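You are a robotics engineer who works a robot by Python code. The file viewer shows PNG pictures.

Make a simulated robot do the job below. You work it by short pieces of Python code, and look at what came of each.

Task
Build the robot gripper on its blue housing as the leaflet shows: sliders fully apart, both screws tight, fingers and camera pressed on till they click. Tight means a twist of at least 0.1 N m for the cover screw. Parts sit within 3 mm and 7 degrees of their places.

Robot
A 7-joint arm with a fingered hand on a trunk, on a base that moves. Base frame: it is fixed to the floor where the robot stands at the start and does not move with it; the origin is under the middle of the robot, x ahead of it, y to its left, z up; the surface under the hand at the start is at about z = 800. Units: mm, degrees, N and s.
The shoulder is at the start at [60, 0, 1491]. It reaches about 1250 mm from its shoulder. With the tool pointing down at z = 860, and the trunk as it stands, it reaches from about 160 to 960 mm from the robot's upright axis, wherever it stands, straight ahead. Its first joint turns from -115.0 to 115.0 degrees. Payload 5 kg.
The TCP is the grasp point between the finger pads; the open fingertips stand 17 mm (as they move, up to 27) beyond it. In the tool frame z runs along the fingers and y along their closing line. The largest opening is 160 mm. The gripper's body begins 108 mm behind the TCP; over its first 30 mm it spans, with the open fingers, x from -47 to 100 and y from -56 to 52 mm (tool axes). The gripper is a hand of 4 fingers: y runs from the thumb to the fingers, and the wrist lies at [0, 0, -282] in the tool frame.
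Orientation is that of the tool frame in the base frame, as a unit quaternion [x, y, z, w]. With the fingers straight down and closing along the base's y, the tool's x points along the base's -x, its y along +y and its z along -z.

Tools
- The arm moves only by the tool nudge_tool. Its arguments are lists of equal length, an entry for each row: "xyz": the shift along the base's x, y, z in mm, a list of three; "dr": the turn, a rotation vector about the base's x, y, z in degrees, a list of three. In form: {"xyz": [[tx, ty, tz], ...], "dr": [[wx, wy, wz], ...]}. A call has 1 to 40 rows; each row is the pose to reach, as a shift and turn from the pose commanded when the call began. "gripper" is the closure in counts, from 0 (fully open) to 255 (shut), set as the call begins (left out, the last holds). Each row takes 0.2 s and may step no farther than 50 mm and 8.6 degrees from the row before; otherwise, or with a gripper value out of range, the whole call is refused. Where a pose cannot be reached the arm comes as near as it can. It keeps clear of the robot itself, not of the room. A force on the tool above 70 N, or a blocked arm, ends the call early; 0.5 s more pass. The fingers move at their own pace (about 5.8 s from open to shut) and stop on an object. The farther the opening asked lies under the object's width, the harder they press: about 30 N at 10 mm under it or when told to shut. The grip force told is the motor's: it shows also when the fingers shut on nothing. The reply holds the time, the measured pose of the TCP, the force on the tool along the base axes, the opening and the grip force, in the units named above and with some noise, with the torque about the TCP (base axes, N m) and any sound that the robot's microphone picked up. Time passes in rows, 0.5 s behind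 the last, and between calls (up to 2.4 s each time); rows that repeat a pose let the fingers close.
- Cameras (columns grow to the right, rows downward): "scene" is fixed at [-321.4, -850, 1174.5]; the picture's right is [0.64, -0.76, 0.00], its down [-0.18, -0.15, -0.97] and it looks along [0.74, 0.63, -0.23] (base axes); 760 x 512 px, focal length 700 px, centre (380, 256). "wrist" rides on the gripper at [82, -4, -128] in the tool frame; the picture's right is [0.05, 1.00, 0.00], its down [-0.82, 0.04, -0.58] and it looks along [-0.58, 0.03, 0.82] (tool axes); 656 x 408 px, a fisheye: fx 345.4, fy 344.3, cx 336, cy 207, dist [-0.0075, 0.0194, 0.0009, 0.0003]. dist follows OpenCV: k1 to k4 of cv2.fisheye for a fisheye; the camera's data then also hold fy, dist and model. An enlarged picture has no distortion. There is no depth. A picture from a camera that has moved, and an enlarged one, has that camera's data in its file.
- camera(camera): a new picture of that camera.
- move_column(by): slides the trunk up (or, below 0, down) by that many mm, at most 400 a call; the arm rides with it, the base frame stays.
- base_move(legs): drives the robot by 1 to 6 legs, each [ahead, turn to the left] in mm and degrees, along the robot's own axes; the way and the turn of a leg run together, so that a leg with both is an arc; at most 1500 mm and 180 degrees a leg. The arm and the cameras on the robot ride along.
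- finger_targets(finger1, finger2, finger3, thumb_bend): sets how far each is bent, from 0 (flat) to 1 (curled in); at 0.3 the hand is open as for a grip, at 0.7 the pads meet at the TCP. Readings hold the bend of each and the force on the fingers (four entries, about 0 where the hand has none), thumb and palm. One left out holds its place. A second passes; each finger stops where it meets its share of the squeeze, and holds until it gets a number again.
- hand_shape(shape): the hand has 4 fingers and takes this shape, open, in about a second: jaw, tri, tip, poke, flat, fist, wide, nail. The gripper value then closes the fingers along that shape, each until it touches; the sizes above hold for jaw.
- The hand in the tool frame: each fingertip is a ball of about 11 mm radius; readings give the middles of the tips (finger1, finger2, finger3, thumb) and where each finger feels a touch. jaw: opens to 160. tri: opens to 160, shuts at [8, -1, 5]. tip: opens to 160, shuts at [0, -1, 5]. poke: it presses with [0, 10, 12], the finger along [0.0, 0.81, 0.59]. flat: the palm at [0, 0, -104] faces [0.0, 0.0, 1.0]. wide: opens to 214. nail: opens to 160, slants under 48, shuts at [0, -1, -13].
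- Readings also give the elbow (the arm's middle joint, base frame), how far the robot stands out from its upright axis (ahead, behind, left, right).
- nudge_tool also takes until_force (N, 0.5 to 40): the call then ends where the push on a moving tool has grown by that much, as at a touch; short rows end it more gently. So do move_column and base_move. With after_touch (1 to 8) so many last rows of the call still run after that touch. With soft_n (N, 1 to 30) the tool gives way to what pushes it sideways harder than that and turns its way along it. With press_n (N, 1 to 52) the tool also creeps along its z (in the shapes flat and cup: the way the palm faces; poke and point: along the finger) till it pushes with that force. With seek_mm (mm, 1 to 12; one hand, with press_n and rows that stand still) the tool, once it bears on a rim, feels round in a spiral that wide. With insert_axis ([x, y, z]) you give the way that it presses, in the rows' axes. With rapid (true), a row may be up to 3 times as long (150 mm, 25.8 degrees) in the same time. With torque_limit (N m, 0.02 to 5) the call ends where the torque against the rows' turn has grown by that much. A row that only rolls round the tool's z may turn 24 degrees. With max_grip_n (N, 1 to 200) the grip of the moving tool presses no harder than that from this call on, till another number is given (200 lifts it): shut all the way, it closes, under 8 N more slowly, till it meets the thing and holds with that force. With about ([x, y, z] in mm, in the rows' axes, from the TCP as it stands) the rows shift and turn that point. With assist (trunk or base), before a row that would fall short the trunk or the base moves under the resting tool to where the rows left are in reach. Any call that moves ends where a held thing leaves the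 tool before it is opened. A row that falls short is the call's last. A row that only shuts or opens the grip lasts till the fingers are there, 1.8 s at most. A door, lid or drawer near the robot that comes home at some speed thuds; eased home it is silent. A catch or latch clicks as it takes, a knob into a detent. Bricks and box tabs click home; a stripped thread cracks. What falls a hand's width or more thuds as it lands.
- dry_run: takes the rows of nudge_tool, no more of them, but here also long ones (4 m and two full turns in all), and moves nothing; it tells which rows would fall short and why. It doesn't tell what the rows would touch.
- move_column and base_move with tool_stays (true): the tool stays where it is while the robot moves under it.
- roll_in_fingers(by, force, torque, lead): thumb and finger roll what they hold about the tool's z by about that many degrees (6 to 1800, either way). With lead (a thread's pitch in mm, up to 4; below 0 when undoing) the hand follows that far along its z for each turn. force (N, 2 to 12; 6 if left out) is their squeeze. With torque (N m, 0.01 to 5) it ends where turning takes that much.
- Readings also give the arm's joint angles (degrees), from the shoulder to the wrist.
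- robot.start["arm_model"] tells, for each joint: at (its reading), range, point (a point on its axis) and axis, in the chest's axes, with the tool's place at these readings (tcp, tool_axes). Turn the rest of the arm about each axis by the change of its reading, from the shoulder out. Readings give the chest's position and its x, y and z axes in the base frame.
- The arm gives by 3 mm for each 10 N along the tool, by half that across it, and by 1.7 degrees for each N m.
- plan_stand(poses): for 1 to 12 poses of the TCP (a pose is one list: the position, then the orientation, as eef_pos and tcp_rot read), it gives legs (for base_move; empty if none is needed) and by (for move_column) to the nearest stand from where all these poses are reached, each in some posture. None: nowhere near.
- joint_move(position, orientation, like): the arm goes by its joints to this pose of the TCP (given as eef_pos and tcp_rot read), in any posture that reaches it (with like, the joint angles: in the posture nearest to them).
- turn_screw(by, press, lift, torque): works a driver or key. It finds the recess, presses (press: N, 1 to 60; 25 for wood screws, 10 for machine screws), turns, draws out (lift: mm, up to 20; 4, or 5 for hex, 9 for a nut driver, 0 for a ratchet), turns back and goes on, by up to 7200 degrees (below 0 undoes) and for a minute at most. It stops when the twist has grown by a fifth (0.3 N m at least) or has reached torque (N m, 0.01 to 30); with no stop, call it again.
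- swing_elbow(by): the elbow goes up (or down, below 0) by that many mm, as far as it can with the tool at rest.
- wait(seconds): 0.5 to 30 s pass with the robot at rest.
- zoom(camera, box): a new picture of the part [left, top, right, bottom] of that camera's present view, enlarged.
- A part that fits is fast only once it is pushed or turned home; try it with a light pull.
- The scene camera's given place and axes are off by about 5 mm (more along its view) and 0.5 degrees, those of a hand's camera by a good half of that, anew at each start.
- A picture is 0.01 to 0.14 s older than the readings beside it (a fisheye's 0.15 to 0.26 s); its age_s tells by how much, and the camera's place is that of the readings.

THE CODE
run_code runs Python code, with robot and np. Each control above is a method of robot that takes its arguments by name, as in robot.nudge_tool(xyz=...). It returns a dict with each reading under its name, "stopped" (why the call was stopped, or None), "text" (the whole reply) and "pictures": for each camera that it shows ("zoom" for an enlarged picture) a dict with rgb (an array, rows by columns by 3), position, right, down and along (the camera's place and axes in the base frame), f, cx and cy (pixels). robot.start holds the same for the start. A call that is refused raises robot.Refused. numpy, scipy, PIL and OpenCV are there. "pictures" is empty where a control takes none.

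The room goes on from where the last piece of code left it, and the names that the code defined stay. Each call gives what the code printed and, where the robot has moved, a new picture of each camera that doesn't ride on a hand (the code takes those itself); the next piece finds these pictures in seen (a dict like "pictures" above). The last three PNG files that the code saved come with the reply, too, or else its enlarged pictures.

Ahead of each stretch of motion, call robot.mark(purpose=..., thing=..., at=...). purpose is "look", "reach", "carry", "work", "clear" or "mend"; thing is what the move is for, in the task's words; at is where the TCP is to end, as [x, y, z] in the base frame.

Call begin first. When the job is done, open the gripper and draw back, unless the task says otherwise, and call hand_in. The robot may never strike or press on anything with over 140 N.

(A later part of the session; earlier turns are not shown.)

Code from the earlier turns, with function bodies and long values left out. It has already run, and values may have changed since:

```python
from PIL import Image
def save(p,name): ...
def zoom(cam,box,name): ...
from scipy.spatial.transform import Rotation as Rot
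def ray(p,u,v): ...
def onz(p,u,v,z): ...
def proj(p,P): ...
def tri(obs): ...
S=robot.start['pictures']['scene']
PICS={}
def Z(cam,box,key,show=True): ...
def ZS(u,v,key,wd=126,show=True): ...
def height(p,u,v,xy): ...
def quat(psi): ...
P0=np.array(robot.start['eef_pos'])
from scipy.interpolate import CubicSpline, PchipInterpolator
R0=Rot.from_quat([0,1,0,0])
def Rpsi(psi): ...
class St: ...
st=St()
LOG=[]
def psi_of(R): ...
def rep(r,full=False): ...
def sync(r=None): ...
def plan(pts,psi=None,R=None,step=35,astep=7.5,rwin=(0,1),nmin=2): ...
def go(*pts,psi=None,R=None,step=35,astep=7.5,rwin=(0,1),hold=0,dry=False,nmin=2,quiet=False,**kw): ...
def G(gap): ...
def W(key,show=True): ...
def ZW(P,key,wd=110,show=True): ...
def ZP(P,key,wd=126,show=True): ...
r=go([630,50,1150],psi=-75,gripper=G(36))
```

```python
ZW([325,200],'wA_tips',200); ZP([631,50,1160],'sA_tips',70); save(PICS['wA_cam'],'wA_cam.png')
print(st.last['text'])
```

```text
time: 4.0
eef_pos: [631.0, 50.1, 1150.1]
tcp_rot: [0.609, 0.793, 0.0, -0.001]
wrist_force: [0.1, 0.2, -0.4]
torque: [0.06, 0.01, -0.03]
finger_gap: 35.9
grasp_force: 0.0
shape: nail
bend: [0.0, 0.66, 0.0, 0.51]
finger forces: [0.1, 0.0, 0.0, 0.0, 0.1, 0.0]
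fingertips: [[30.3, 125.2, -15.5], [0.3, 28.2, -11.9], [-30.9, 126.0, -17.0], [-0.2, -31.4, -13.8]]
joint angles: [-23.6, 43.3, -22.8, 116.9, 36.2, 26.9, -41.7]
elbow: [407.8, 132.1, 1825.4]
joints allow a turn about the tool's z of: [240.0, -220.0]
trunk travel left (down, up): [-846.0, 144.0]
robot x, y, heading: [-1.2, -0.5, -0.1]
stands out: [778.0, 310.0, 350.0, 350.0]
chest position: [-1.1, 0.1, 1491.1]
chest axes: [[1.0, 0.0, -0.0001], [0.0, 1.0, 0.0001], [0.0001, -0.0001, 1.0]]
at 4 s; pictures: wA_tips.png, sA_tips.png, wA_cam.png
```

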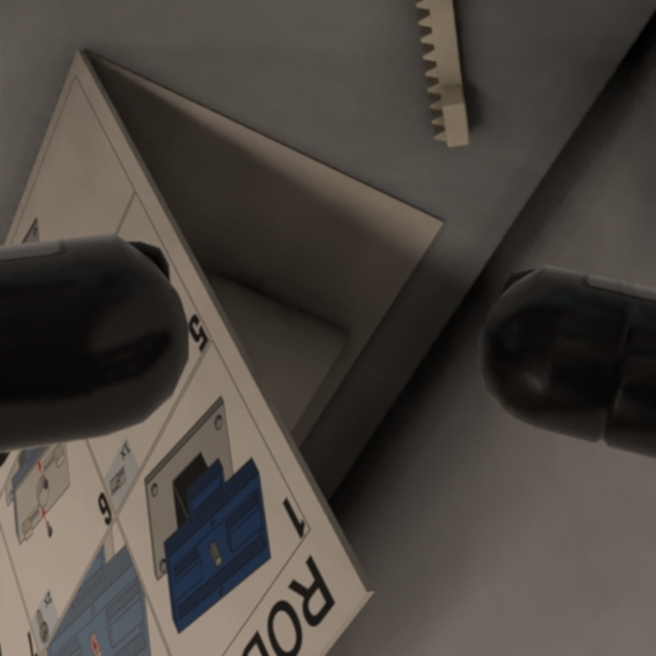

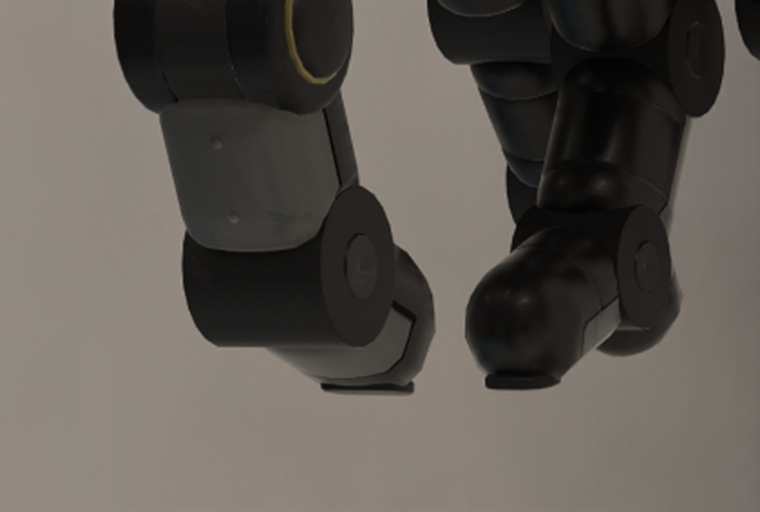

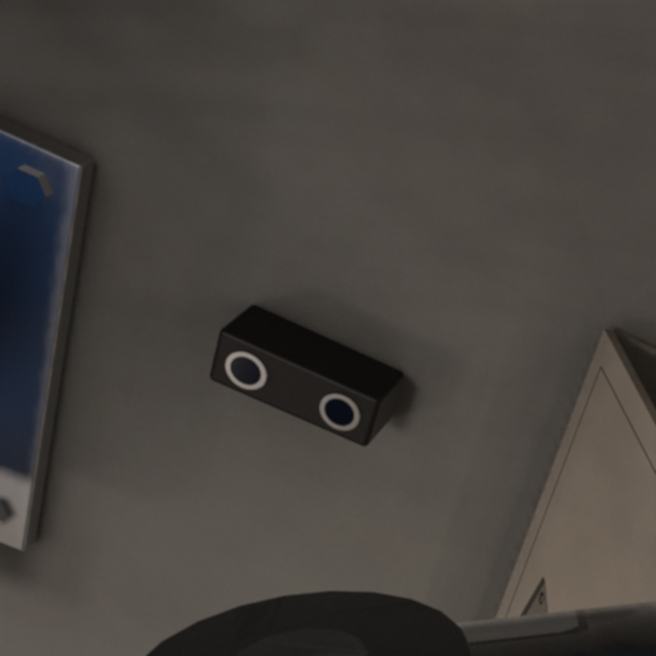

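```python
r=go([490,-280,1130],psi=-170); print(r['joint angles'])
W('wB')
```

```text
t 7.7 pos [491.7, -281.4, 1130.1] cmd [ 490. -280. 1130.] psi -169.9 zax [-0.004, -0.0, -1.0] F [0.1, 0.0, -0.3] T [0.0, 0.0, -0.01] gap 35.8 grip 0.1 ff [0.0, 0.1, 0.0, 0.1, 0.1, 0.1] stop None {"joints allow a turn about the tool's z of": [190.0, -280.0]}
[1.7, 47.4, -36.9, 125.0, 63.4, 29.5, -9.0]
at 8 s; pictures: scene, wB.png
```

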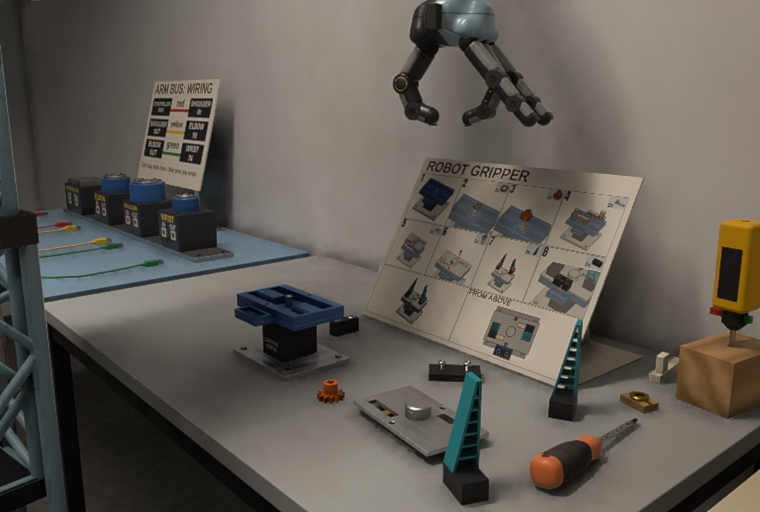

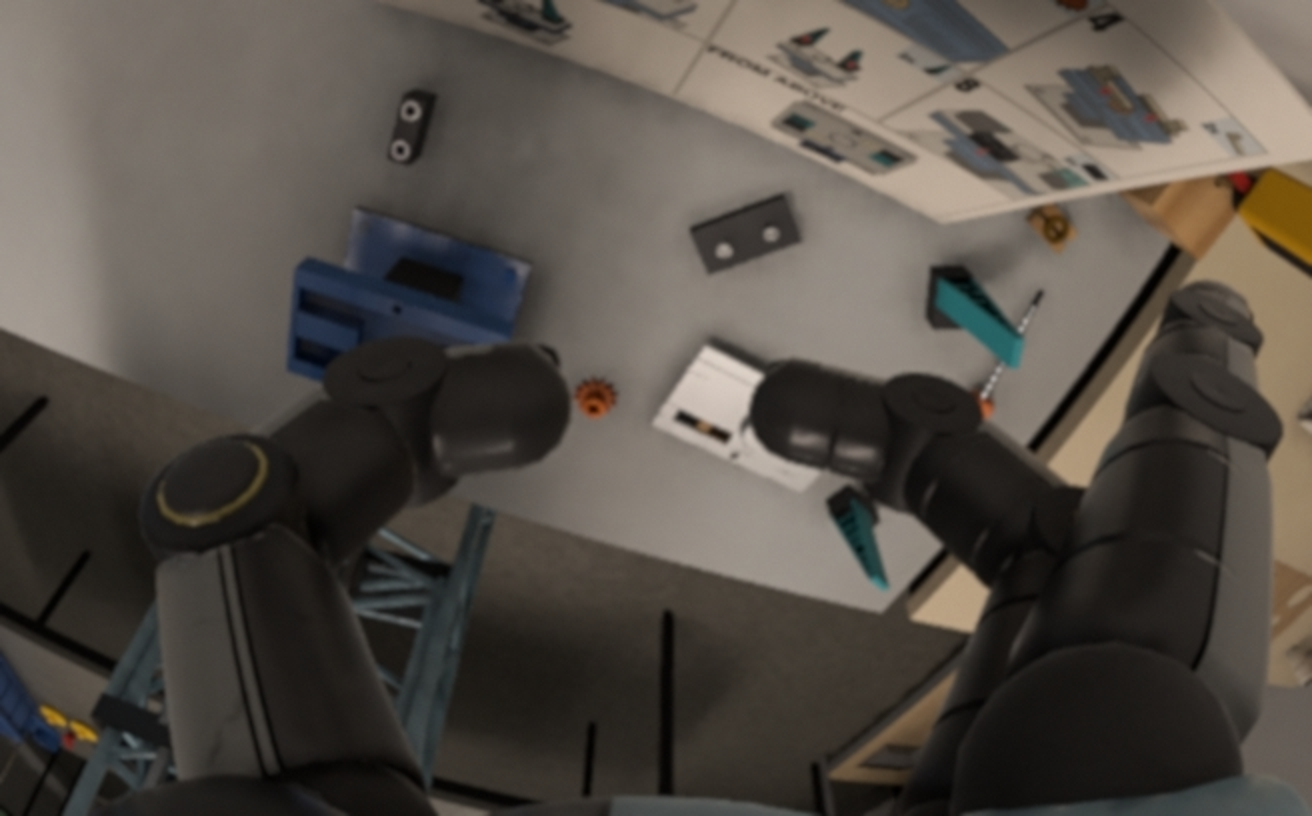

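```python
ZW([205,115],'wB_house',160); ZW([345,165],'wB_screws',150); ZW([505,135],'wB_washer',120)
```

```text
at 8 s; pictures: wB_house.png, wB_screws.png, wB_washer.png
```

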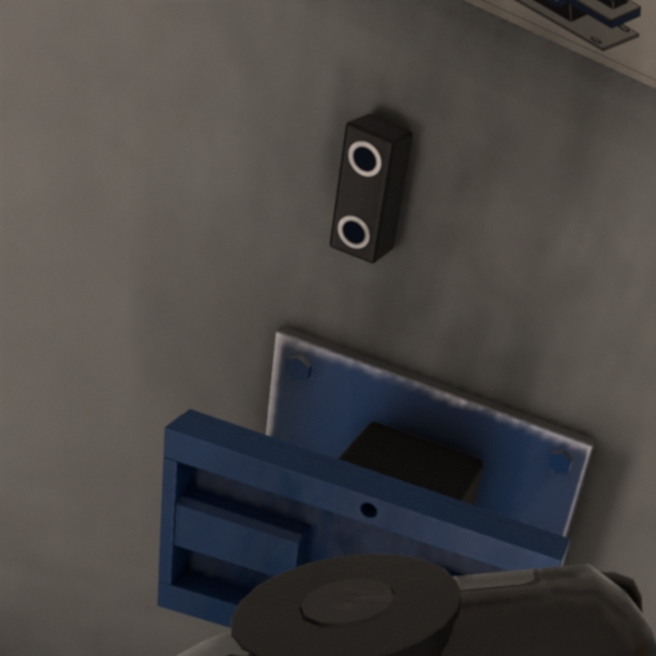

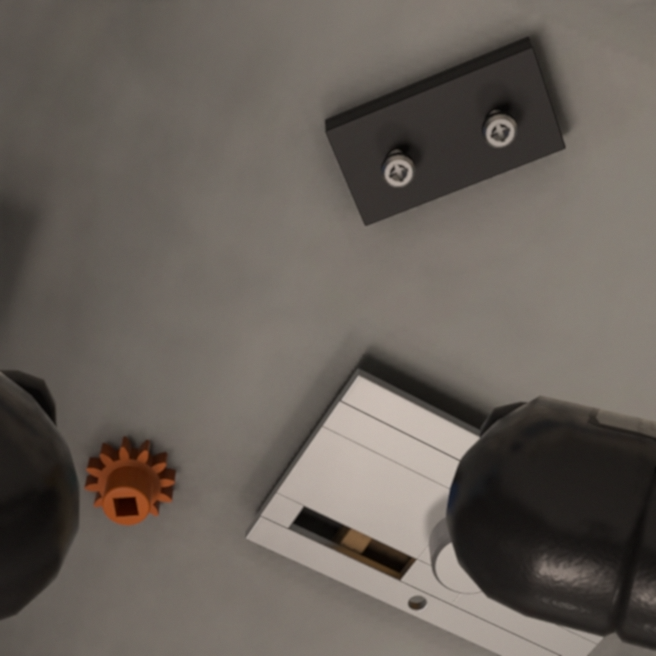

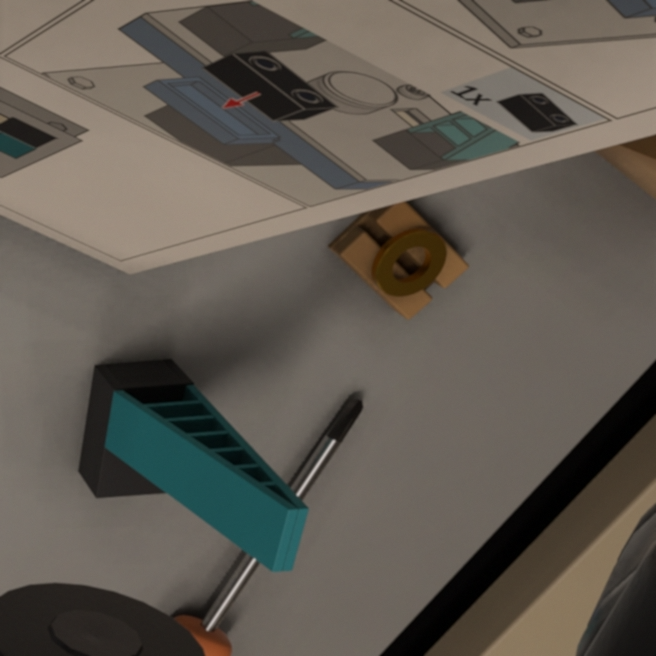

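```python
ZW([605,100],'wB_driver',100); ZW([415,260],'wB_finger',100); ZP([492,-300,1180],'sB_hand',200)
ZW([298,199],'wB_gear',60,False); ZW([373,118],'wB_screws2',70,False)
```

```text
at 8 s; pictures: wB_driver.png, wB_finger.png, sB_hand.png
```

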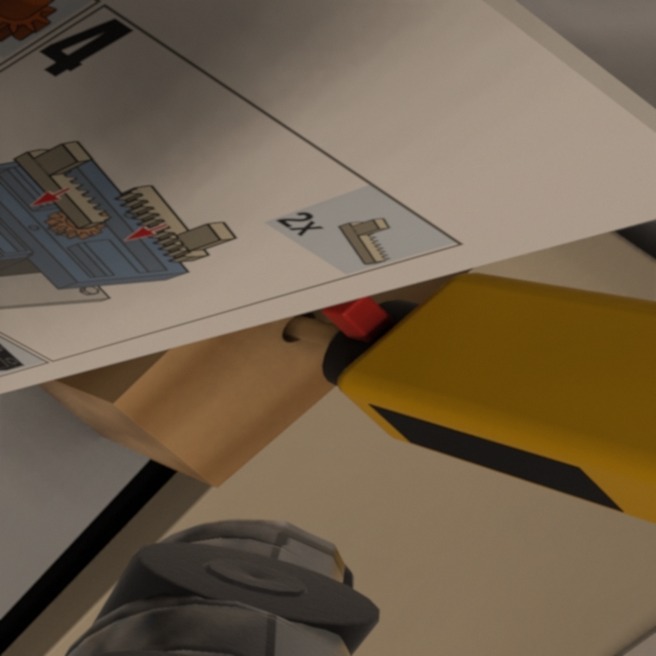

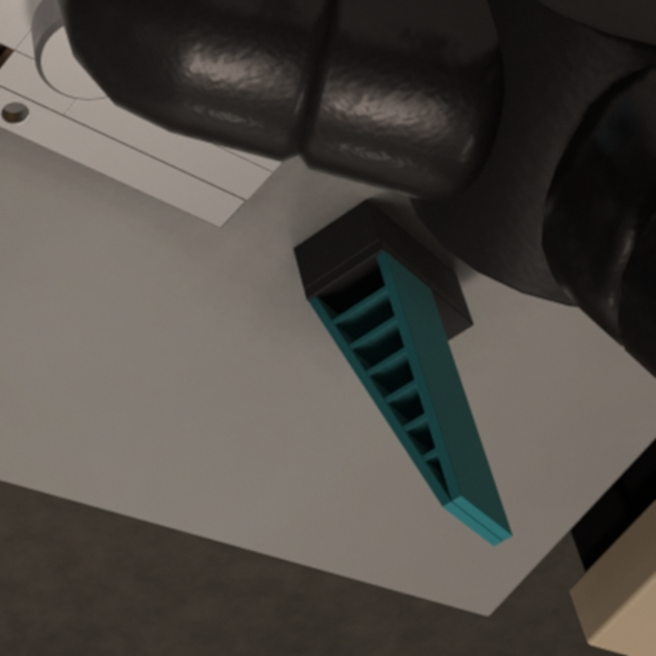

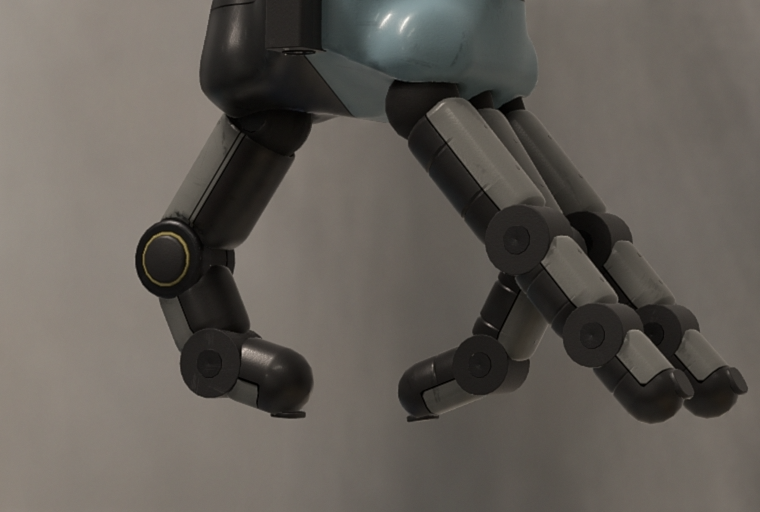

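```python
from scipy.optimize import least_squares
PICS['S']=dict(S,cam='scene')
OBS=[]
def ob(key,**pts):
    for n,uv in pts.items():
        OBS[:]=[o for o in OBS if not(o[0]==key and o[1]==n)]
        OBS.append((key,n,float(uv[0]),float(uv[1])))
ob('s_house',hFL=(58,127),hBL=(350,69),hBR=(707,199),hFR=(402,269),holeF=(243,189),holeB=(497,135),shaft=(372,142),lens2=(747,265))
ob('wA_house',hFL=(221,195),hBL=(452,294),hBR=(431,563),hFR=(240,497),holeF=(247,367),holeB=(424,436),shaft=(331,405),pFL=(332,158),pBL=(578,268),pBR=(544,491),gear=(347,548))
ob('s_house',pFL=(36,461))
ob('wB_house',hBL=(165,428),hFL=(158,605),holeB=(369,510),pBL=(276,333),pBR=(591,447),lens1=(353,232),lens2=(365,159))
ob('wA_cam',lens1=(245,371),lens2=(340,412))
ob('s_gear',pBR=(620,153),gear=(504,299)); ob('wB_screws',gear=(126,507))
ob('s_washer',washer=(318,286)); ob('wB_washer',washer=(410,263))
ob('wA_rack2',r2t0=(265,149),r2end=(347,114),r2p=(398,554)); 
p=ZS(455,365,'s_screws'); save(PICS['w0_rack2'],'w0_rack2.png'); p=ZS(570,368,'s_f2',wd=165)
for k in ('w0','wA','wB'):
    p=PICS[k]; R=Rot.from_quat(p['rot']); print(R.inv().apply(p['position']-np.array(p['eef'])), np.round(R.inv().apply([p['right'],p['down'],p['along']]),4).tolist())
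print([PICS[k]['position'] for k in PICS if k.startswith('wB')])
```

```text
[  80.85   -4.1  -126.66] [[0.0515, 0.9987, 0.0011], [-0.8159, 0.0427, -0.5767], [-0.5759, 0.0289, 0.8171]]
[  81.54   -5.14 -127.96] [[0.0512, 0.9986, 0.0005], [-0.8147, 0.0421, -0.5784], [-0.5776, 0.0293, 0.8158]]
[  80.33   -7.38 -127.92] [[0.051, 0.9987, 0.0008], [-0.8157, 0.0421, -0.5768], [-0.5761, 0.0286, 0.8169]]
[array([ 570. , -260. , 1257.7]), array([ 570. , -260. , 1257.7]), array([ 570. , -260. , 1257.7]), array([ 570. , -260. , 1257.7]), array([ 570. , -260. , 1257.7]), array([ 570. , -260. , 1257.7]), array([ 570. , -260. , 1257.7]), array([ 570. , -260. , 1257.7])]
at 8 s; pictures: s_screws.png, w0_rack2.png, s_f2.png
```

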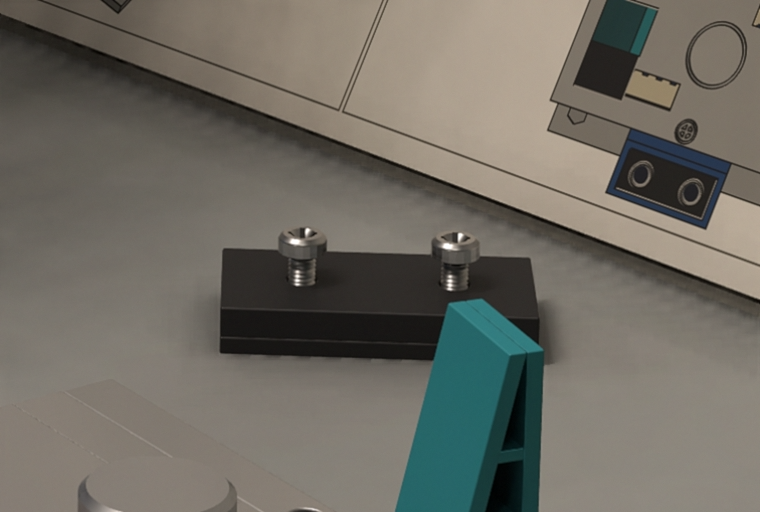

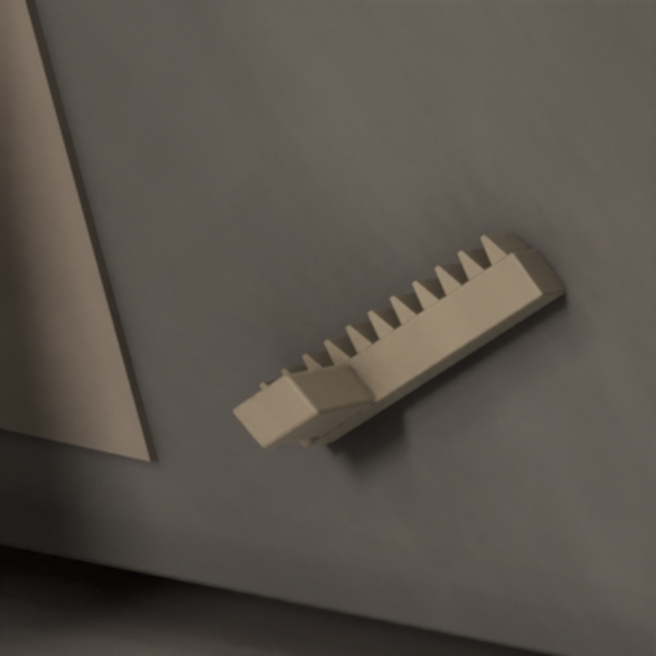

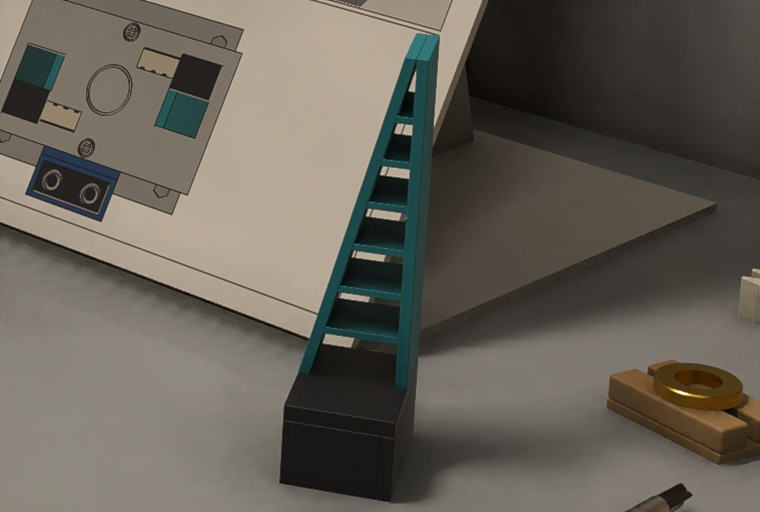

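```python
ob('s_screws',screw1=(302.5,233),screw2=(455.5,238),trayA=(223,249),trayB=(530,258),trayC=(539,318),trayD=(220,309),f1tip=(495,326))
ob('wB_screws',screw1=(399,173),screw2=(501,132),trayA=(326,131),trayB=(532,47),trayC=(565,148),trayD=(366,225))
ob('wB_finger',f1tip=(478,521)); ob('wB_washer',f2tip=(289,539)); ob('s_f2',f2tip=(423,47))
ob('w0_rack2',r2t0=(483,236),r2end=(543,294),r2p=(264,447))
CAL=St(); CAL.s=np.zeros(6); CAL.w=np.zeros(6); CAL.d={}; CAL.P={}
def stopkey(p): return tuple(np.round(p['position'],1))
def cor(p,s=None,w=None,d=None):
    s=CAL.s if s is None else s; w=CAL.w if w is None else w; d=CAL.d if d is None else d
    M=np.stack([p['right'],p['down'],p['along']],1); o=np.array(p['position'],float)
    e=s if p['cam']=='scene' else w
    o=o+M@e[:3]; M=M@Rot.from_rotvec(e[3:],degrees=True).as_matrix()
    if p['cam']!='scene' and stopkey(p) in d:
        k=d[stopkey(p)]; o=o+k[:3]; M=Rot.from_rotvec(k[3:],degrees=True).as_matrix()@M
    return dict(p,position=o,right=M[:,0],down=M[:,1],along=M[:,2])
def C(key): return cor(PICS[key])
EXTRA=[]
def BA(sp=0.4,sr=0.04,verbose=True):
    names=sorted({o[1] for o in OBS if len({stopkey(PICS[q[0]]) for q in OBS if q[1]==o[1]})>1})
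    obs=[o for o in OBS if o[1] in names]
    stops=sorted({stopkey(PICS[o[0]]) for o in obs if PICS[o[0]]['cam']=='wrist'})
    X0=np.array([tri([(C(o[0]),o[2],o[3]) for o in obs if o[1]==n])[0] for n in names])
    keys=sorted({o[0] for o in obs}); byk={k:[o for o in obs if o[0]==k] for k in keys}
    ns=len(stops)
    def un(x): return x[:6],x[6:12],{k:x[12+6*i:18+6*i] for i,k in enumerate(stops)},dict(zip(names,x[12+6*ns:].reshape(-1,3)))
    def res(x,det=False):
        s,w,d,P=un(x); r=[]; D=[]
        for k in keys:
            e=proj(cor(PICS[k],s,w,d),[P[o[1]] for o in byk[k]])-np.array([o[2:] for o in byk[k]])
            r+=list(e.ravel()/1.2); D+=[(k,o[1],np.round(q,1)) for o,q in zip(byk[k],e)]
        if det: return D
        r+=list(s/[5,5,8,.5,.5,.5])+list(w/[3,3,4,.3,.3,.3])
        for k in stops: r+=list(d[k]/[sp,sp,sp,sr,sr,sr])
        for f in EXTRA: r+=list(f(P))
        return np.array(r)
    sol=least_squares(res,np.r_[CAL.s,CAL.w,np.zeros(6*ns),X0.ravel()],loss='soft_l1',f_scale=2,x_scale='jac')
    CAL.s,CAL.w,CAL.d,CAL.P=un(sol.x)
    sd=np.sqrt(np.diag(np.linalg.inv(sol.jac.T@sol.jac)))
    D=res(sol.x,True)
    print('scene',CAL.s,sd[:6]); print('wrist',CAL.w,sd[6:12]); print('rms',np.sqrt(np.mean([q[2]@q[2] for q in D])/2),[q for q in D if np.linalg.norm(q[2])>2.5])
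    for k in stops: print(np.array(k),CAL.d[k])
    if verbose:
        for i,n in enumerate(names): print(n,CAL.P[n],sd[12+6*ns+3*i:15+6*ns+3*i])
def level(*ns):
    def f(P):
        z=np.array([P[n][2] for n in ns if n in P]); return (z-z.mean())/0.1
    return f
EXTRA[:]=[level('hFL','hBL','hBR','hFR','holeF','holeB'),level('pFL','pBL','pBR'),level('trayA','trayB','trayC','trayD')]
BA()
```

```text
scene [-1.86  4.62 -3.5   0.84 -0.39 -0.17] [3.59 3.59 3.77 0.13 0.18 0.11]
wrist [ 2.38  2.15 -0.44 -0.09 -0.04  0.  ] [1.14 2.14 2.79 0.15 0.14 0.16]
rms 0.5789460868065104 []
[ 570.  -260.  1257.7] [-0.02  0.06 -0.18 -0.01 -0.01 -0.03]
[ 605.2  127.4 1278.2] [ 0.12 -0.08  0.24 -0.02  0.01  0.04]
[ 625.5  293.9 1297.9] [-0.08  0.01 -0.03  0.    0.01 -0.01]
f1tip [ 202.91 -516.1   914.02] [1.81 1.98 3.34]
f2tip [ 423.2  -518.88  913.72] [1.64 1.67 3.37]
gear [ 256.19 -271.9   823.81] [1.12 1.19 3.47]
hBL [370.27 -62.92 891.07] [0.67 0.69 3.42]
hBR [ 346.92 -210.22  891.03] [0.96 1.03 3.41]
hFL [287.78 -49.88 891.04] [0.86 0.77 3.41]
hFR [ 264.79 -197.08  891.08] [1.08 1.15 3.41]
holeB [ 352.13 -135.69  891.06] [0.73 0.77 3.41]
holeF [ 282.13 -124.49  891.07] [0.94 0.96 3.41]
lens1 [ 436.18 -109.64  828.27] [0.6  0.7  3.55]
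lens2 [ 463.51 -114.36  827.06] [0.57 0.7  3.56]
pBL [381.51 -70.03 809.64] [0.7  0.72 3.52]
pBR [ 360.11 -207.3   809.63] [0.87 0.91 3.52]
pFL [274.11 -52.87 809.65] [0.96 0.89 3.52]
r2end [678.08  19.29 807.63] [0.93 2.27 5.79]
r2p [713.87 -51.42 830.11] [1.19 3.13 5.84]
r2t0 [665.71   8.69 808.21] [0.82 2.35 5.83]
screw1 [ 405.34 -336.25  824.02] [1.11 1.13 3.49]
screw2 [ 425.5  -363.79  823.89] [1.19 1.19 3.49]
shaft [ 317.5  -129.55  895.68] [0.87 0.91 3.42]
trayA [ 409.4  -311.35  812.62] [1.05 1.06 3.5 ]
trayB [ 450.27 -367.68  812.63] [1.21 1.19 3.5 ]
trayC [ 421.54 -388.5   812.63] [1.26 1.26 3.5 ]
trayD [ 380.57 -332.13  812.6 ] [1.11 1.15 3.5 ]
washer [ 489.05 -573.65  815.69] [1.86 1.79 3.51]
at 8 s; pictures: none, as the robot has not moved
```

```python
zt=801.5
p=C('s_f2'); print('f2',[onz(p,*q,zt) for q in [(280,484),(391,500),(414,443)]]); a=onz(p,391,500,zt); print(height(p,396,421,a))
p=C('wB_washer'); print([onz(p,*q,zt+23) for q in [(114,391),(194,384)]],[onz(p,*q,914) for q in [(288,509),(306,506),(289,569),(271,572)]])
print('leaf corner',onz(p,128,274,zt+2),'sd tip',onz(p,360,397,zt+3),'sd neck',onz(p,208,628,zt+10))
p=C('wA_cam'); print('leaf L',onz(p,606,331,zt+2))
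p=C('s_f2'); print('foot',onz(p,716,207,zt),onz(p,425,337,zt))
ZS(700,370,'s_block',wd=150); ZS(690,215,'s_drivertop',wd=150); ZS(715,300,'s_driverbar',wd=126)
```

```text
f2 [array([ 385.45, -504.86,  801.5 ]), array([ 395.64, -530.78,  801.5 ]), array([ 431.14, -520.36,  801.5 ])]
[ 395.61 -530.71  823.29]
[array([ 426.11, -491.92,  824.5 ]), array([ 434.93, -518.32,  824.5 ])] [array([ 432.52, -512.68,  914.  ]), array([ 434.65, -517.38,  914.  ]), array([ 413.66, -524.18,  914.  ]), array([ 411.43, -519.34,  914.  ])]
leaf corner [ 460.97 -487.56  803.5 ] sd tip [ 437.96 -592.91  804.5 ] sd neck [ 334.3  -584.53  811.5 ]
leaf L [533.26 -74.47 803.5 ]
foot [ 657.74 -516.72  801.5 ] [ 499.37 -491.66  801.5 ]
at 8 s; pictures: s_block.png, s_drivertop.png, s_driverbar.png
```

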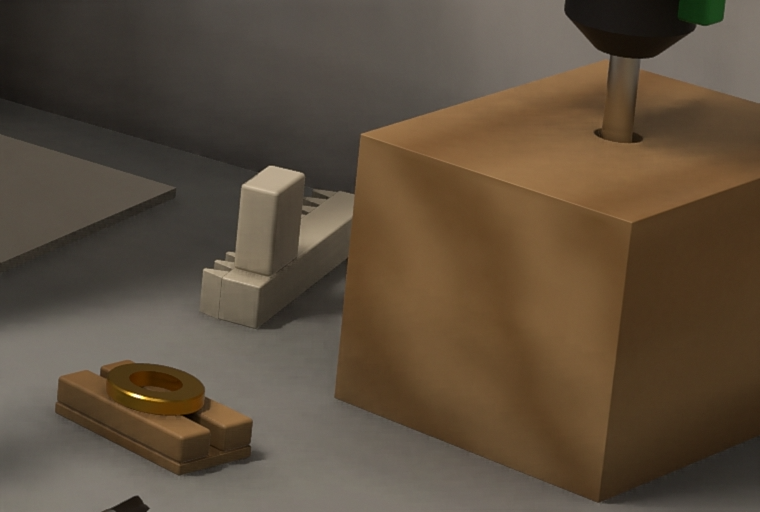

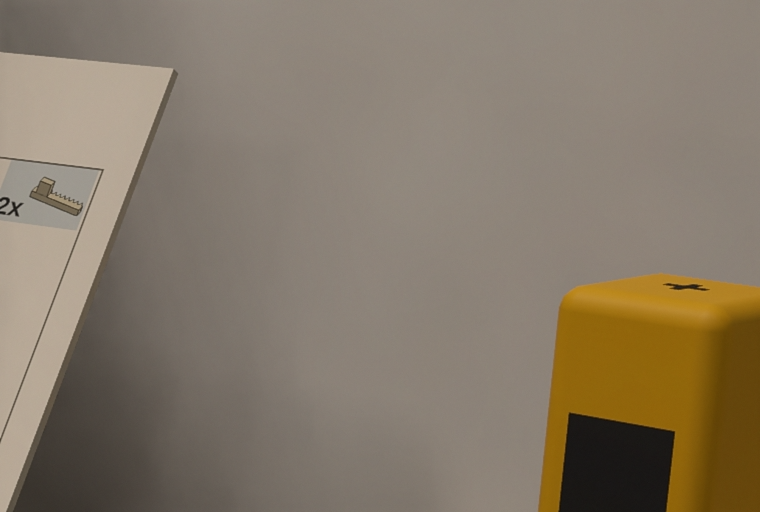

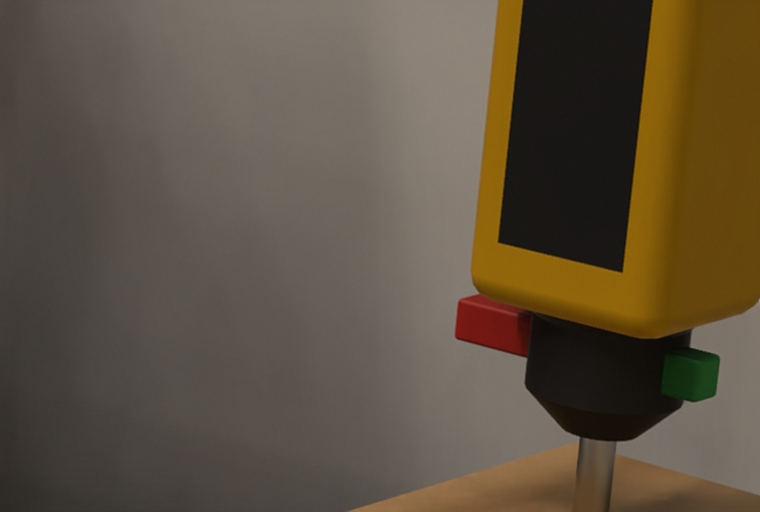

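```python
p=C('s_block'); a=onz(p,335,398,zt); b=onz(p,599,501,zt); print(a,b,np.linalg.norm(a-b),np.degrees(np.arctan2(*(a-b)[1::-1])),height(p,361,135,a),height(p,632,223,b))
print(tri([(p,361,135),(C('wB_driver'),114,404)]),tri([(p,632,223),(C('wB_driver'),217,486)]),tri([(p,618,135),(C('wB_driver'),295,329)]))
print('rack1',onz(p,256,328,zt),onz(p,219,322,zt),onz(p,347,259,zt))
print('leaf frame TR',tri([(C('s_drivertop'),102,169),(C('wB_driver'),462,244)]))
print('leaf TL',tri([(C('S'),426.5,157),(C('wA_tips'),364,596)]))
print('patch',tri([(C('s_driverbar'),498,242),(C('wB_driver'),369,404)]),tri([(C('s_drivertop'),569,412),(C('wB_driver'),580,468)]),tri([(C('s_drivertop'),675,432),(C('wB_driver'),623,511)]))
# hand joints in the tool frame from the side picture
R=st.R; 
def ontool(p,u,v,x=0,axis=0):
    o,d=ray(p,u,v); o=st.R.inv().apply(o-st.p); d=st.R.inv().apply(d); return o+d*(x-o[axis])/d[axis]
p=C('sB_hand')
for n,q in dict(th_tip=(283,378,0),th_dip=(208,364,-13),th_pip=(167,258,-15),th_base=(272,120,0),th_nail=(306,415,0),f_tip=(426,389,0),f_nail=(407,419,0),f_dip=(480,365,-12),f3_tip=(655,393,-30),f3_dip=(593,335,-42),f3_pip=(517,240,-43),f3_base=(423,108,-30)).items(): print(n,ontool(p,*q))
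print(st.last['fingertips'])
```

```text
[ 540.91 -600.43  801.5 ] [ 521.96 -667.16  801.5 ] 69.3714221941977 74.14798704521489 [ 540.87 -600.29  871.32] [ 521.95 -667.1   871.  ]
(array([ 539.73, -601.06,  872.1 ]), [0.53, 0.53]) (array([ 520.55, -667.73,  871.84]), [0.44, 0.44]) (array([ 579.61, -649.14,  872.29]), [0.05, 0.05])
rack1 [ 572.64 -569.72  801.5 ] [ 570.28 -560.87  801.5 ] [ 637.69 -571.86  801.5 ]
leaf frame TR (array([ 596.24, -499.99, 1041.41]), [0.19, 0.19])
leaf TL (array([ 679.92,  -99.28, 1068.67]), [0.31, 0.31])
patch (array([ 563.74, -630.01,  934.4 ]), [0.48, 0.48]) (array([ 563.65, -629.65,  998.7 ]), [0.57, 0.57]) (array([ 556.48, -654.6 ,  998.49]), [0.49, 0.49])
th_tip [  0.   -28.12 -17.37]
th_dip [-13.   -52.76 -22.4 ]
th_pip [-15.   -69.37 -60.72]
th_base [   0.    -34.37 -109.53]
th_nail [  0.   -18.37  -4.06]
f_tip [  0.    29.4  -14.23]
f_nail [-0.   22.29 -3.44]
f_dip [-12.    54.87 -23.16]
f3_tip [-30.   125.   -15.04]
f3_dip [-42.   106.9  -33.91]
f3_pip [-43.    79.34 -64.74]
f3_base [ -30.     38.33 -109.25]
[[29.4, 122.9, -12.7], [0.3, 28.2, -11.9], [-29.5, 123.6, -13.3], [-0.2, -31.4, -13.8]]
at 8 s; pictures: none, as the robot has not moved
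```

```python
def box(c,half,yaw=0,R=None): return (np.array(c,float),np.array(half,float),(R if R is not None else Rot.from_euler('z',yaw,degrees=True)))
def sdbox(P,b):
    q=np.abs(b[2].inv().apply(P-b[0]))-b[1]; return np.linalg.norm(np.maximum(q,0),axis=1)+np.minimum(q.max(1),0)
La=np.array([461,-487.6,803.]); Lb=np.array([533.3,-74.5,803.]); Lc=np.array([680,-99.3,1068.7])
e1=(Lb-La); e2=Lc-Lb; e2-=e1*(e1@e2)/(e1@e1); n=np.cross(e1,e2)
OB={'leaflet':box(La+e1/2+e2/2+1.5*n/np.linalg.norm(n),[np.linalg.norm(e1)/2,np.linalg.norm(e2)/2,2],R=Rot.from_matrix(np.stack([v/np.linalg.norm(v) for v in (e1,e2,n)],1))),
 'block':box([579.6,-648.5,836],[51,35,36],-16),'driver':box([579.6,-648.5,970],[21,23,54],-16),'bar':box([579.6+1,-648.5+3,908],[5,30,5],-16),
 'f2base':box([410.5,-511,812],[21.5,14,12],17),'f2':box([421,-514,870],[12,8,45],17),'f2low':box([420,-508,835],[12,14,15],17),
 'f1':box([195,-522,858],[20,20,57],0),'sdriver':box([290,-581,817],[55,16,16],-5),'sdshaft':box([390,-589,808],[50,4,7],-5),
 'rack1':box([610,-575,806],[42,8,5],-12),'wall':box([760,-300,1200],[5,900,600],-10),'housing':box([317.4,-130,881],[42,75,10],-9),'cover':box([270,-398,815],[42,75,15],-12)}
def seg(a,b,r,n=6): return [list(np.array(a)+(np.array(b)-np.array(a))*t)+[r] for t in np.linspace(0,1,n)]
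def fing(x,sg,base,tip,ang,L=(60,41.5,26.5),r=12):
    # ang: slant of the last link inward, degrees
    tip=np.array(tip,float); dip=tip+L[2]*np.array([np.sin(np.radians(ang)),-np.cos(np.radians(ang))]); base=np.array(base,float)
    v=dip-base; d=min(np.linalg.norm(v),L[0]+L[1]-1e-3); v/=np.linalg.norm(v); a=(L[0]**2-L[1]**2+d*d)/(2*d); pip=base+a*v+np.sqrt(L[0]**2-a*a)*np.array([v[1],-v[0]])
    f=lambda q:[x,sg*q[0],q[1]]
    return seg(f(base),f(pip),r+2)+seg(f(pip),f(dip),r+1)+seg(f(dip),f(tip),r-0.5,4)
def hand(shape,gap):
    s=[]
    if shape=='nail': s+=fing(0,-1,(34,-108),(gap/2+13,-14),75,(60,42,25),13)+fing(0,1,(38,-108),(gap/2+11,-12),70)
    else: s+=fing(0,-1,(34,-108),(gap/2+13,4),5,(60,42,25),13)+fing(0,1,(38,-108),(gap/2+11,6),5)
    for x in (30,-30):
        act=shape=='jaw' or (shape=='tri' and x==30)
        s+=fing(x,1,(38,-108),(gap/2+11,6),5) if act else fing(x,1,(38,-108),(125,-14),-44)
    for x in np.linspace(-35,35,5):
        for y in np.linspace(-42,42,5):
            for z in (-118,-135,-152): s.append([x,y,z,15])
    s+=seg([45,-4,-135],[88,-4,-137],17)
    for z in range(-180,-330,-20): s.append([0,0,z,42 if z>-230 else 55])
    return np.array(s)
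def clear(p,R,shape,gap,skip=(),up=(0,),d=None):
    H=hand(shape,gap); out={}
    d=np.array([0,0,1.]) if d is None else d
    P=np.vstack([R.apply(H[:,:3])+np.array(p)+d*h for h in up]); rr=np.tile(H[:,3],len(up))
    for k,b in OB.items():
        if k not in skip: out[k]=round(float((sdbox(P,b)-rr).min()))
    return sorted(out.items(),key=lambda t:t[1])[:4]
for psi in range(-360,0,10): print(psi,clear([489,-573.6,811],Rpsi(psi),'nail',36,up=range(0,150,15)),'|',clear([489,-573.6,819],Rpsi(psi),'jaw',36,up=range(0,150,15))[:2])
```

```text
-360 [('leaflet', -16), ('f2', 10), ('f2low', 22), ('block', 23)] | [('leaflet', 3), ('f2', 10)]
-350 [('leaflet', -15), ('f2', 0), ('f2low', 5), ('block', 11)] | [('leaflet', 1), ('f2', 1)]
-340 [('f2', -12), ('f2low', -11), ('leaflet', -7), ('block', 1)] | [('f2', -2), ('leaflet', 0)]
-330 [('f2', -19), ('f2low', -13), ('block', -8), ('f2base', 3)] | [('block', -1), ('leaflet', 4)]
-320 [('block', -16), ('f2', -10), ('f2base', -5), ('f2low', -5)] | [('block', -8), ('f2', 6)]
-310 [('block', -18), ('f2low', -7), ('f2', -5), ('f2base', 2)] | [('block', -12), ('sdshaft', 2)]
-300 [('block', -18), ('f2', -13), ('f2low', -13), ('f2base', 1)] | [('block', -14), ('sdshaft', -2)]
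-290 [('f2', -19), ('f2low', -9), ('block', -8), ('f2base', -7)] | [('block', -7), ('f2', -2)]
-280 [('f2', -9), ('sdshaft', -1), ('f2low', 1), ('block', 4)] | [('f2', 2), ('block', 3)]
-270 [('f2', 5), ('sdshaft', 5), ('sdriver', 9), ('block', 13)] | [('f2', 9), ('sdshaft', 10)]
-260 [('sdriver', 4), ('sdshaft', 5), ('f2', 17), ('leaflet', 18)] | [('sdshaft', 11), ('leaflet', 18)]
-250 [('sdshaft', -1), ('sdriver', 5), ('leaflet', 15), ('driver', 15)] | [('sdshaft', 11), ('driver', 15)]
-240 [('driver', 4), ('sdshaft', 5), ('sdriver', 12), ('leaflet', 15)] | [('driver', 4), ('sdshaft', 12)]
-230 [('driver', -5), ('sdshaft', 9), ('leaflet', 11), ('bar', 28)] | [('driver', -5), ('sdshaft', 10)]
-220 [('driver', -12), ('leaflet', 5), ('sdshaft', 16), ('bar', 24)] | [('driver', -12), ('sdshaft', 3)]
-210 [('driver', -10), ('leaflet', -1), ('bar', 22), ('sdshaft', 22)] | [('driver', -10), ('sdshaft', -1)]
-200 [('leaflet', -4), ('driver', 5), ('block', 18), ('bar', 23)] | [('sdshaft', -1), ('driver', 5)]
-190 [('leaflet', -5), ('block', 5), ('f2', 16), ('driver', 20)] | [('sdshaft', 3), ('leaflet', 5)]
-180 [('block', -11), ('leaflet', -2), ('f2', 12), ('driver', 21)] | [('block', -2), ('leaflet', 7)]
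-170 [('block', -22), ('driver', 4), ('leaflet', 7), ('f2', 13)] | [('block', -10), ('leaflet', 13)]
-160 [('block', -31), ('driver', -13), ('bar', -2), ('leaflet', 15)] | [('block', -15), ('driver', 14)]
-150 [('block', -41), ('driver', -25), ('bar', -15), ('leaflet', 3)] | [('block', -15), ('leaflet', 3)]
-140 [('block', -44), ('driver', -26), ('bar', -14), ('leaflet', -7)] | [('block', -10), ('leaflet', -7)]
-130 [('block', -29), ('leaflet', -15), ('bar', -14), ('driver', -11)] | [('leaflet', -15), ('block', -11)]
-120 [('block', -40), ('driver', -25), ('bar', -15), ('leaflet', -7)] | [('block', -14), ('leaflet', -3)]
-110 [('block', -38), ('driver', -26), ('bar', -14), ('rack1', 3)] | [('block', -14), ('leaflet', 10)]
-100 [('block', -21), ('bar', -14), ('driver', -10), ('rack1', 3)] | [('block', -15), ('driver', 11)]
-90 [('block', -8), ('bar', -1), ('driver', 3), ('sdshaft', 8)] | [('block', -15), ('driver', 11)]
-80 [('rack1', 2), ('sdshaft', 3), ('block', 6), ('leaflet', 8)] | [('block', -7), ('sdshaft', 9)]
-70 [('leaflet', -7), ('sdshaft', 2), ('rack1', 5), ('block', 17)] | [('block', 0), ('sdshaft', 8)]
-60 [('leaflet', -13), ('sdshaft', 3), ('f2', 18), ('rack1', 21)] | [('leaflet', 5), ('block', 6)]
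-50 [('leaflet', -15), ('sdshaft', 7), ('f2', 16), ('rack1', 34)] | [('leaflet', 2), ('block', 13)]
-40 [('leaflet', -14), ('sdshaft', 14), ('f2', 16), ('driver', 39)] | [('leaflet', 0), ('sdshaft', 17)]
-30 [('leaflet', -15), ('f2', 17), ('sdshaft', 21), ('driver', 39)] | [('leaflet', 1), ('sdshaft', 22)]
-20 [('leaflet', -14), ('f2', 23), ('sdshaft', 28), ('driver', 38)] | [('leaflet', 7), ('f2low', 26)]
-10 [('leaflet', -15), ('f2', 16), ('driver', 33), ('sdshaft', 33)] | [('leaflet', 7), ('f2', 19)]
at 8 s; pictures: none, as the robot has not moved
```

```python
def pathclear(pts,shape,gap,skip=(),**k):
    X,Rs,Rt,d=plan(pts,step=10,astep=4,**k); out={}
    for x,q in zip(X,Rs):
        for n,c in clear(x,q*st.R,shape,gap,skip): out[n]=min(out.get(n,999),c)
    return sorted(out.items(),key=lambda t:t[1])[:4]
pts=[[478,-500,1085],[487,-573,1000]]
print(pathclear(pts,'nail',36,psi=-263))
r=go(*pts,psi=-263); print(r['joint angles'])
W('wC')
```

```text
[('driver', 45), ('leaflet', 47), ('f2', 104), ('bar', 111)]
t 11.2 pos [489.3, -573.9, 998.1] cmd [ 487. -573. 1000.] psi -263.0 zax [-0.002, 0.004, -1.0] F [-0.8, 0.5, -0.8] T [0.01, -0.03, -0.02] gap 35.8 grip 0.1 ff [0.0, 0.1, 0.0, 0.1, 0.0, 0.1] stop None {"joints allow a turn about the tool's z of": [100.0, -330.0]}
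[21.5, 78.0, -48.8, 88.8, 73.0, 50.3, 73.6]
at 11 s; pictures: scene, wC.png
```

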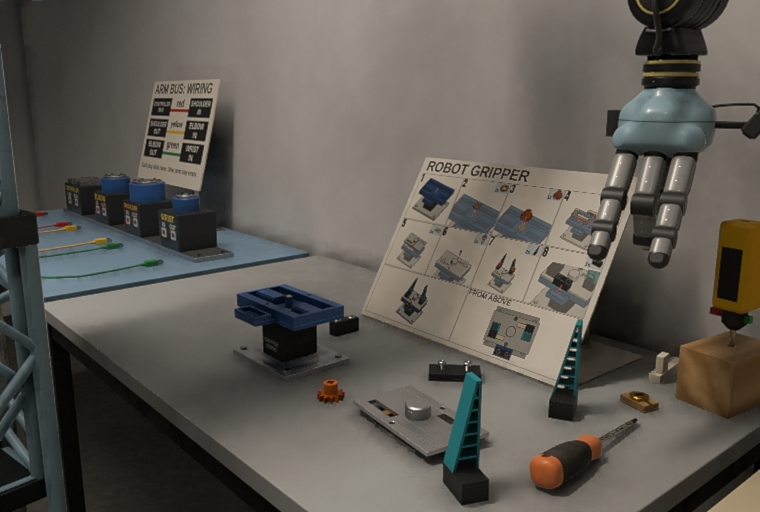

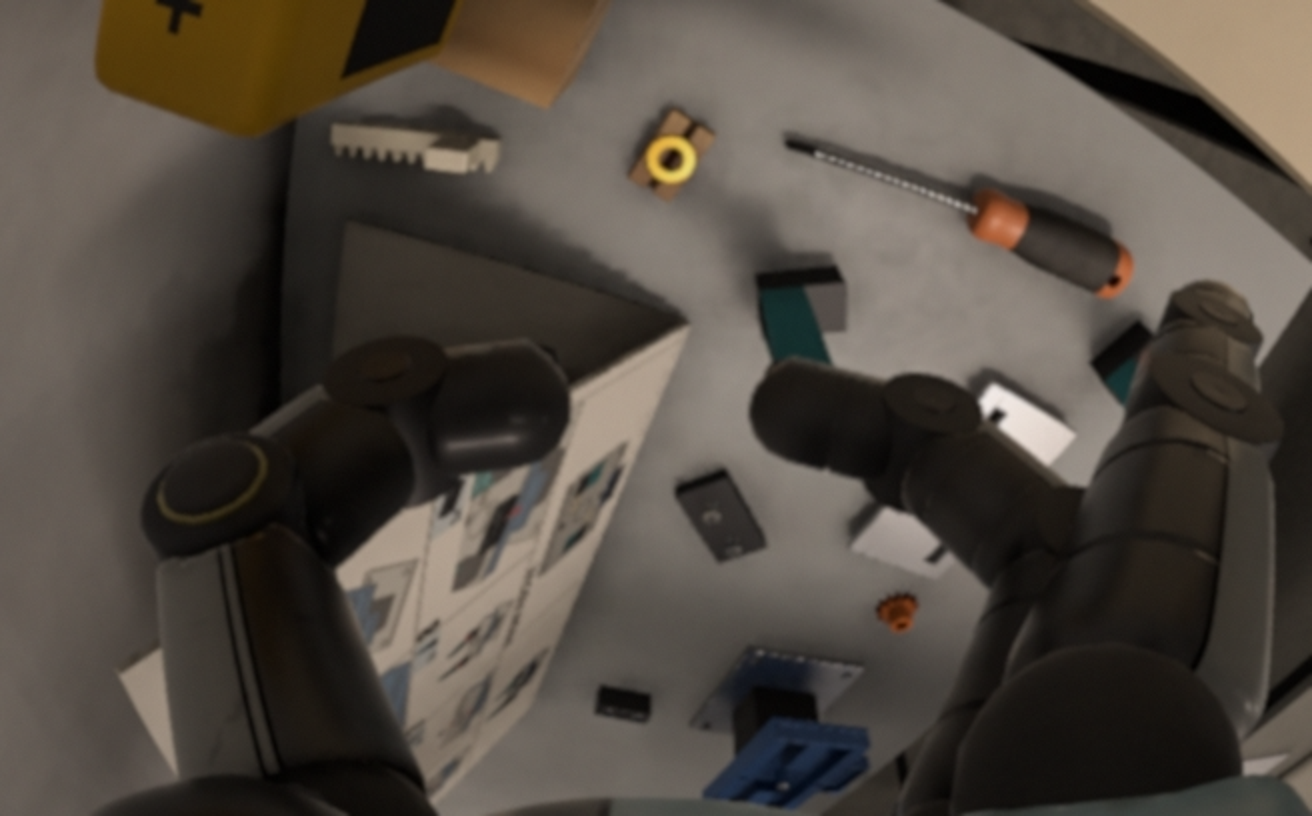

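```python
ZW([336,78],'wC_washer',70); ZW([215,72],'wC_rack1',130); ZW([380,340],'wC_house',190)
print(PICS['wC']['position'],PICS['wC_washer']['position'],st.last['chest position'],st.last['chest axes'],st.last['robot x, y, heading'])
```

```text
[ 502.  -654.  1126.5] [ 502.  -654.  1126.5] [-0.1, -0.7, 1491.1] [[1.0, 0.0, -0.0002], [0.0, 1.0, 0.0003], [0.0002, -0.0003, 1.0]] [-1.2, -0.5, -0.1]
at 11 s; pictures: wC_washer.png, wC_rack1.png, wC_house.png
```

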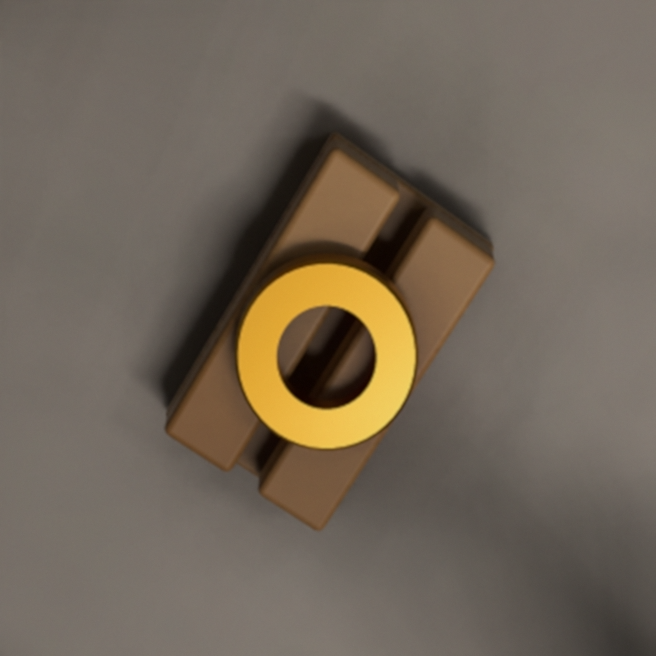

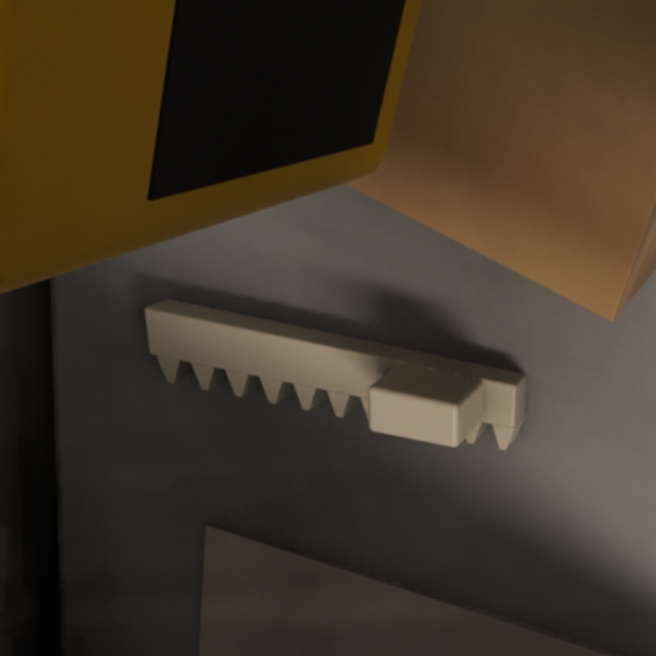

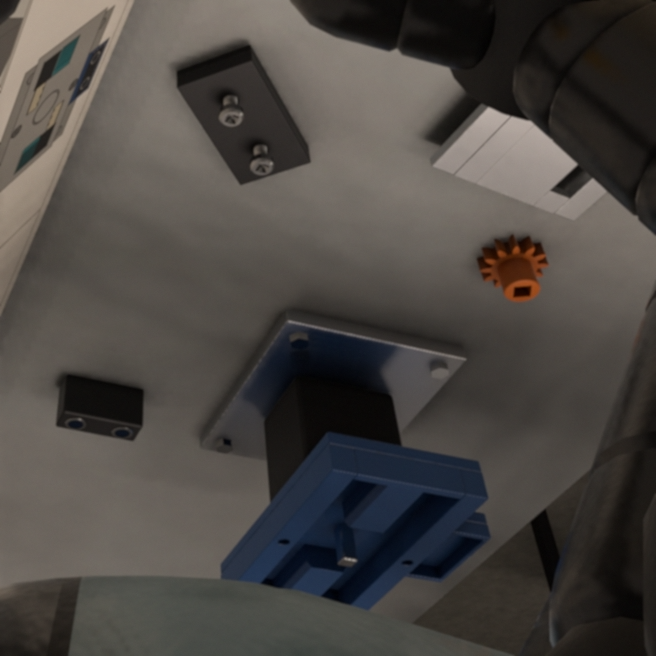

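```python
ZW([360,258],'wC_screws',70); ZW([135,40],'wC_driver',190); ZW([385,155],'wC_f2',110)
```

```text
at 11 s; pictures: wC_screws.png, wC_driver.png, wC_f2.png
```

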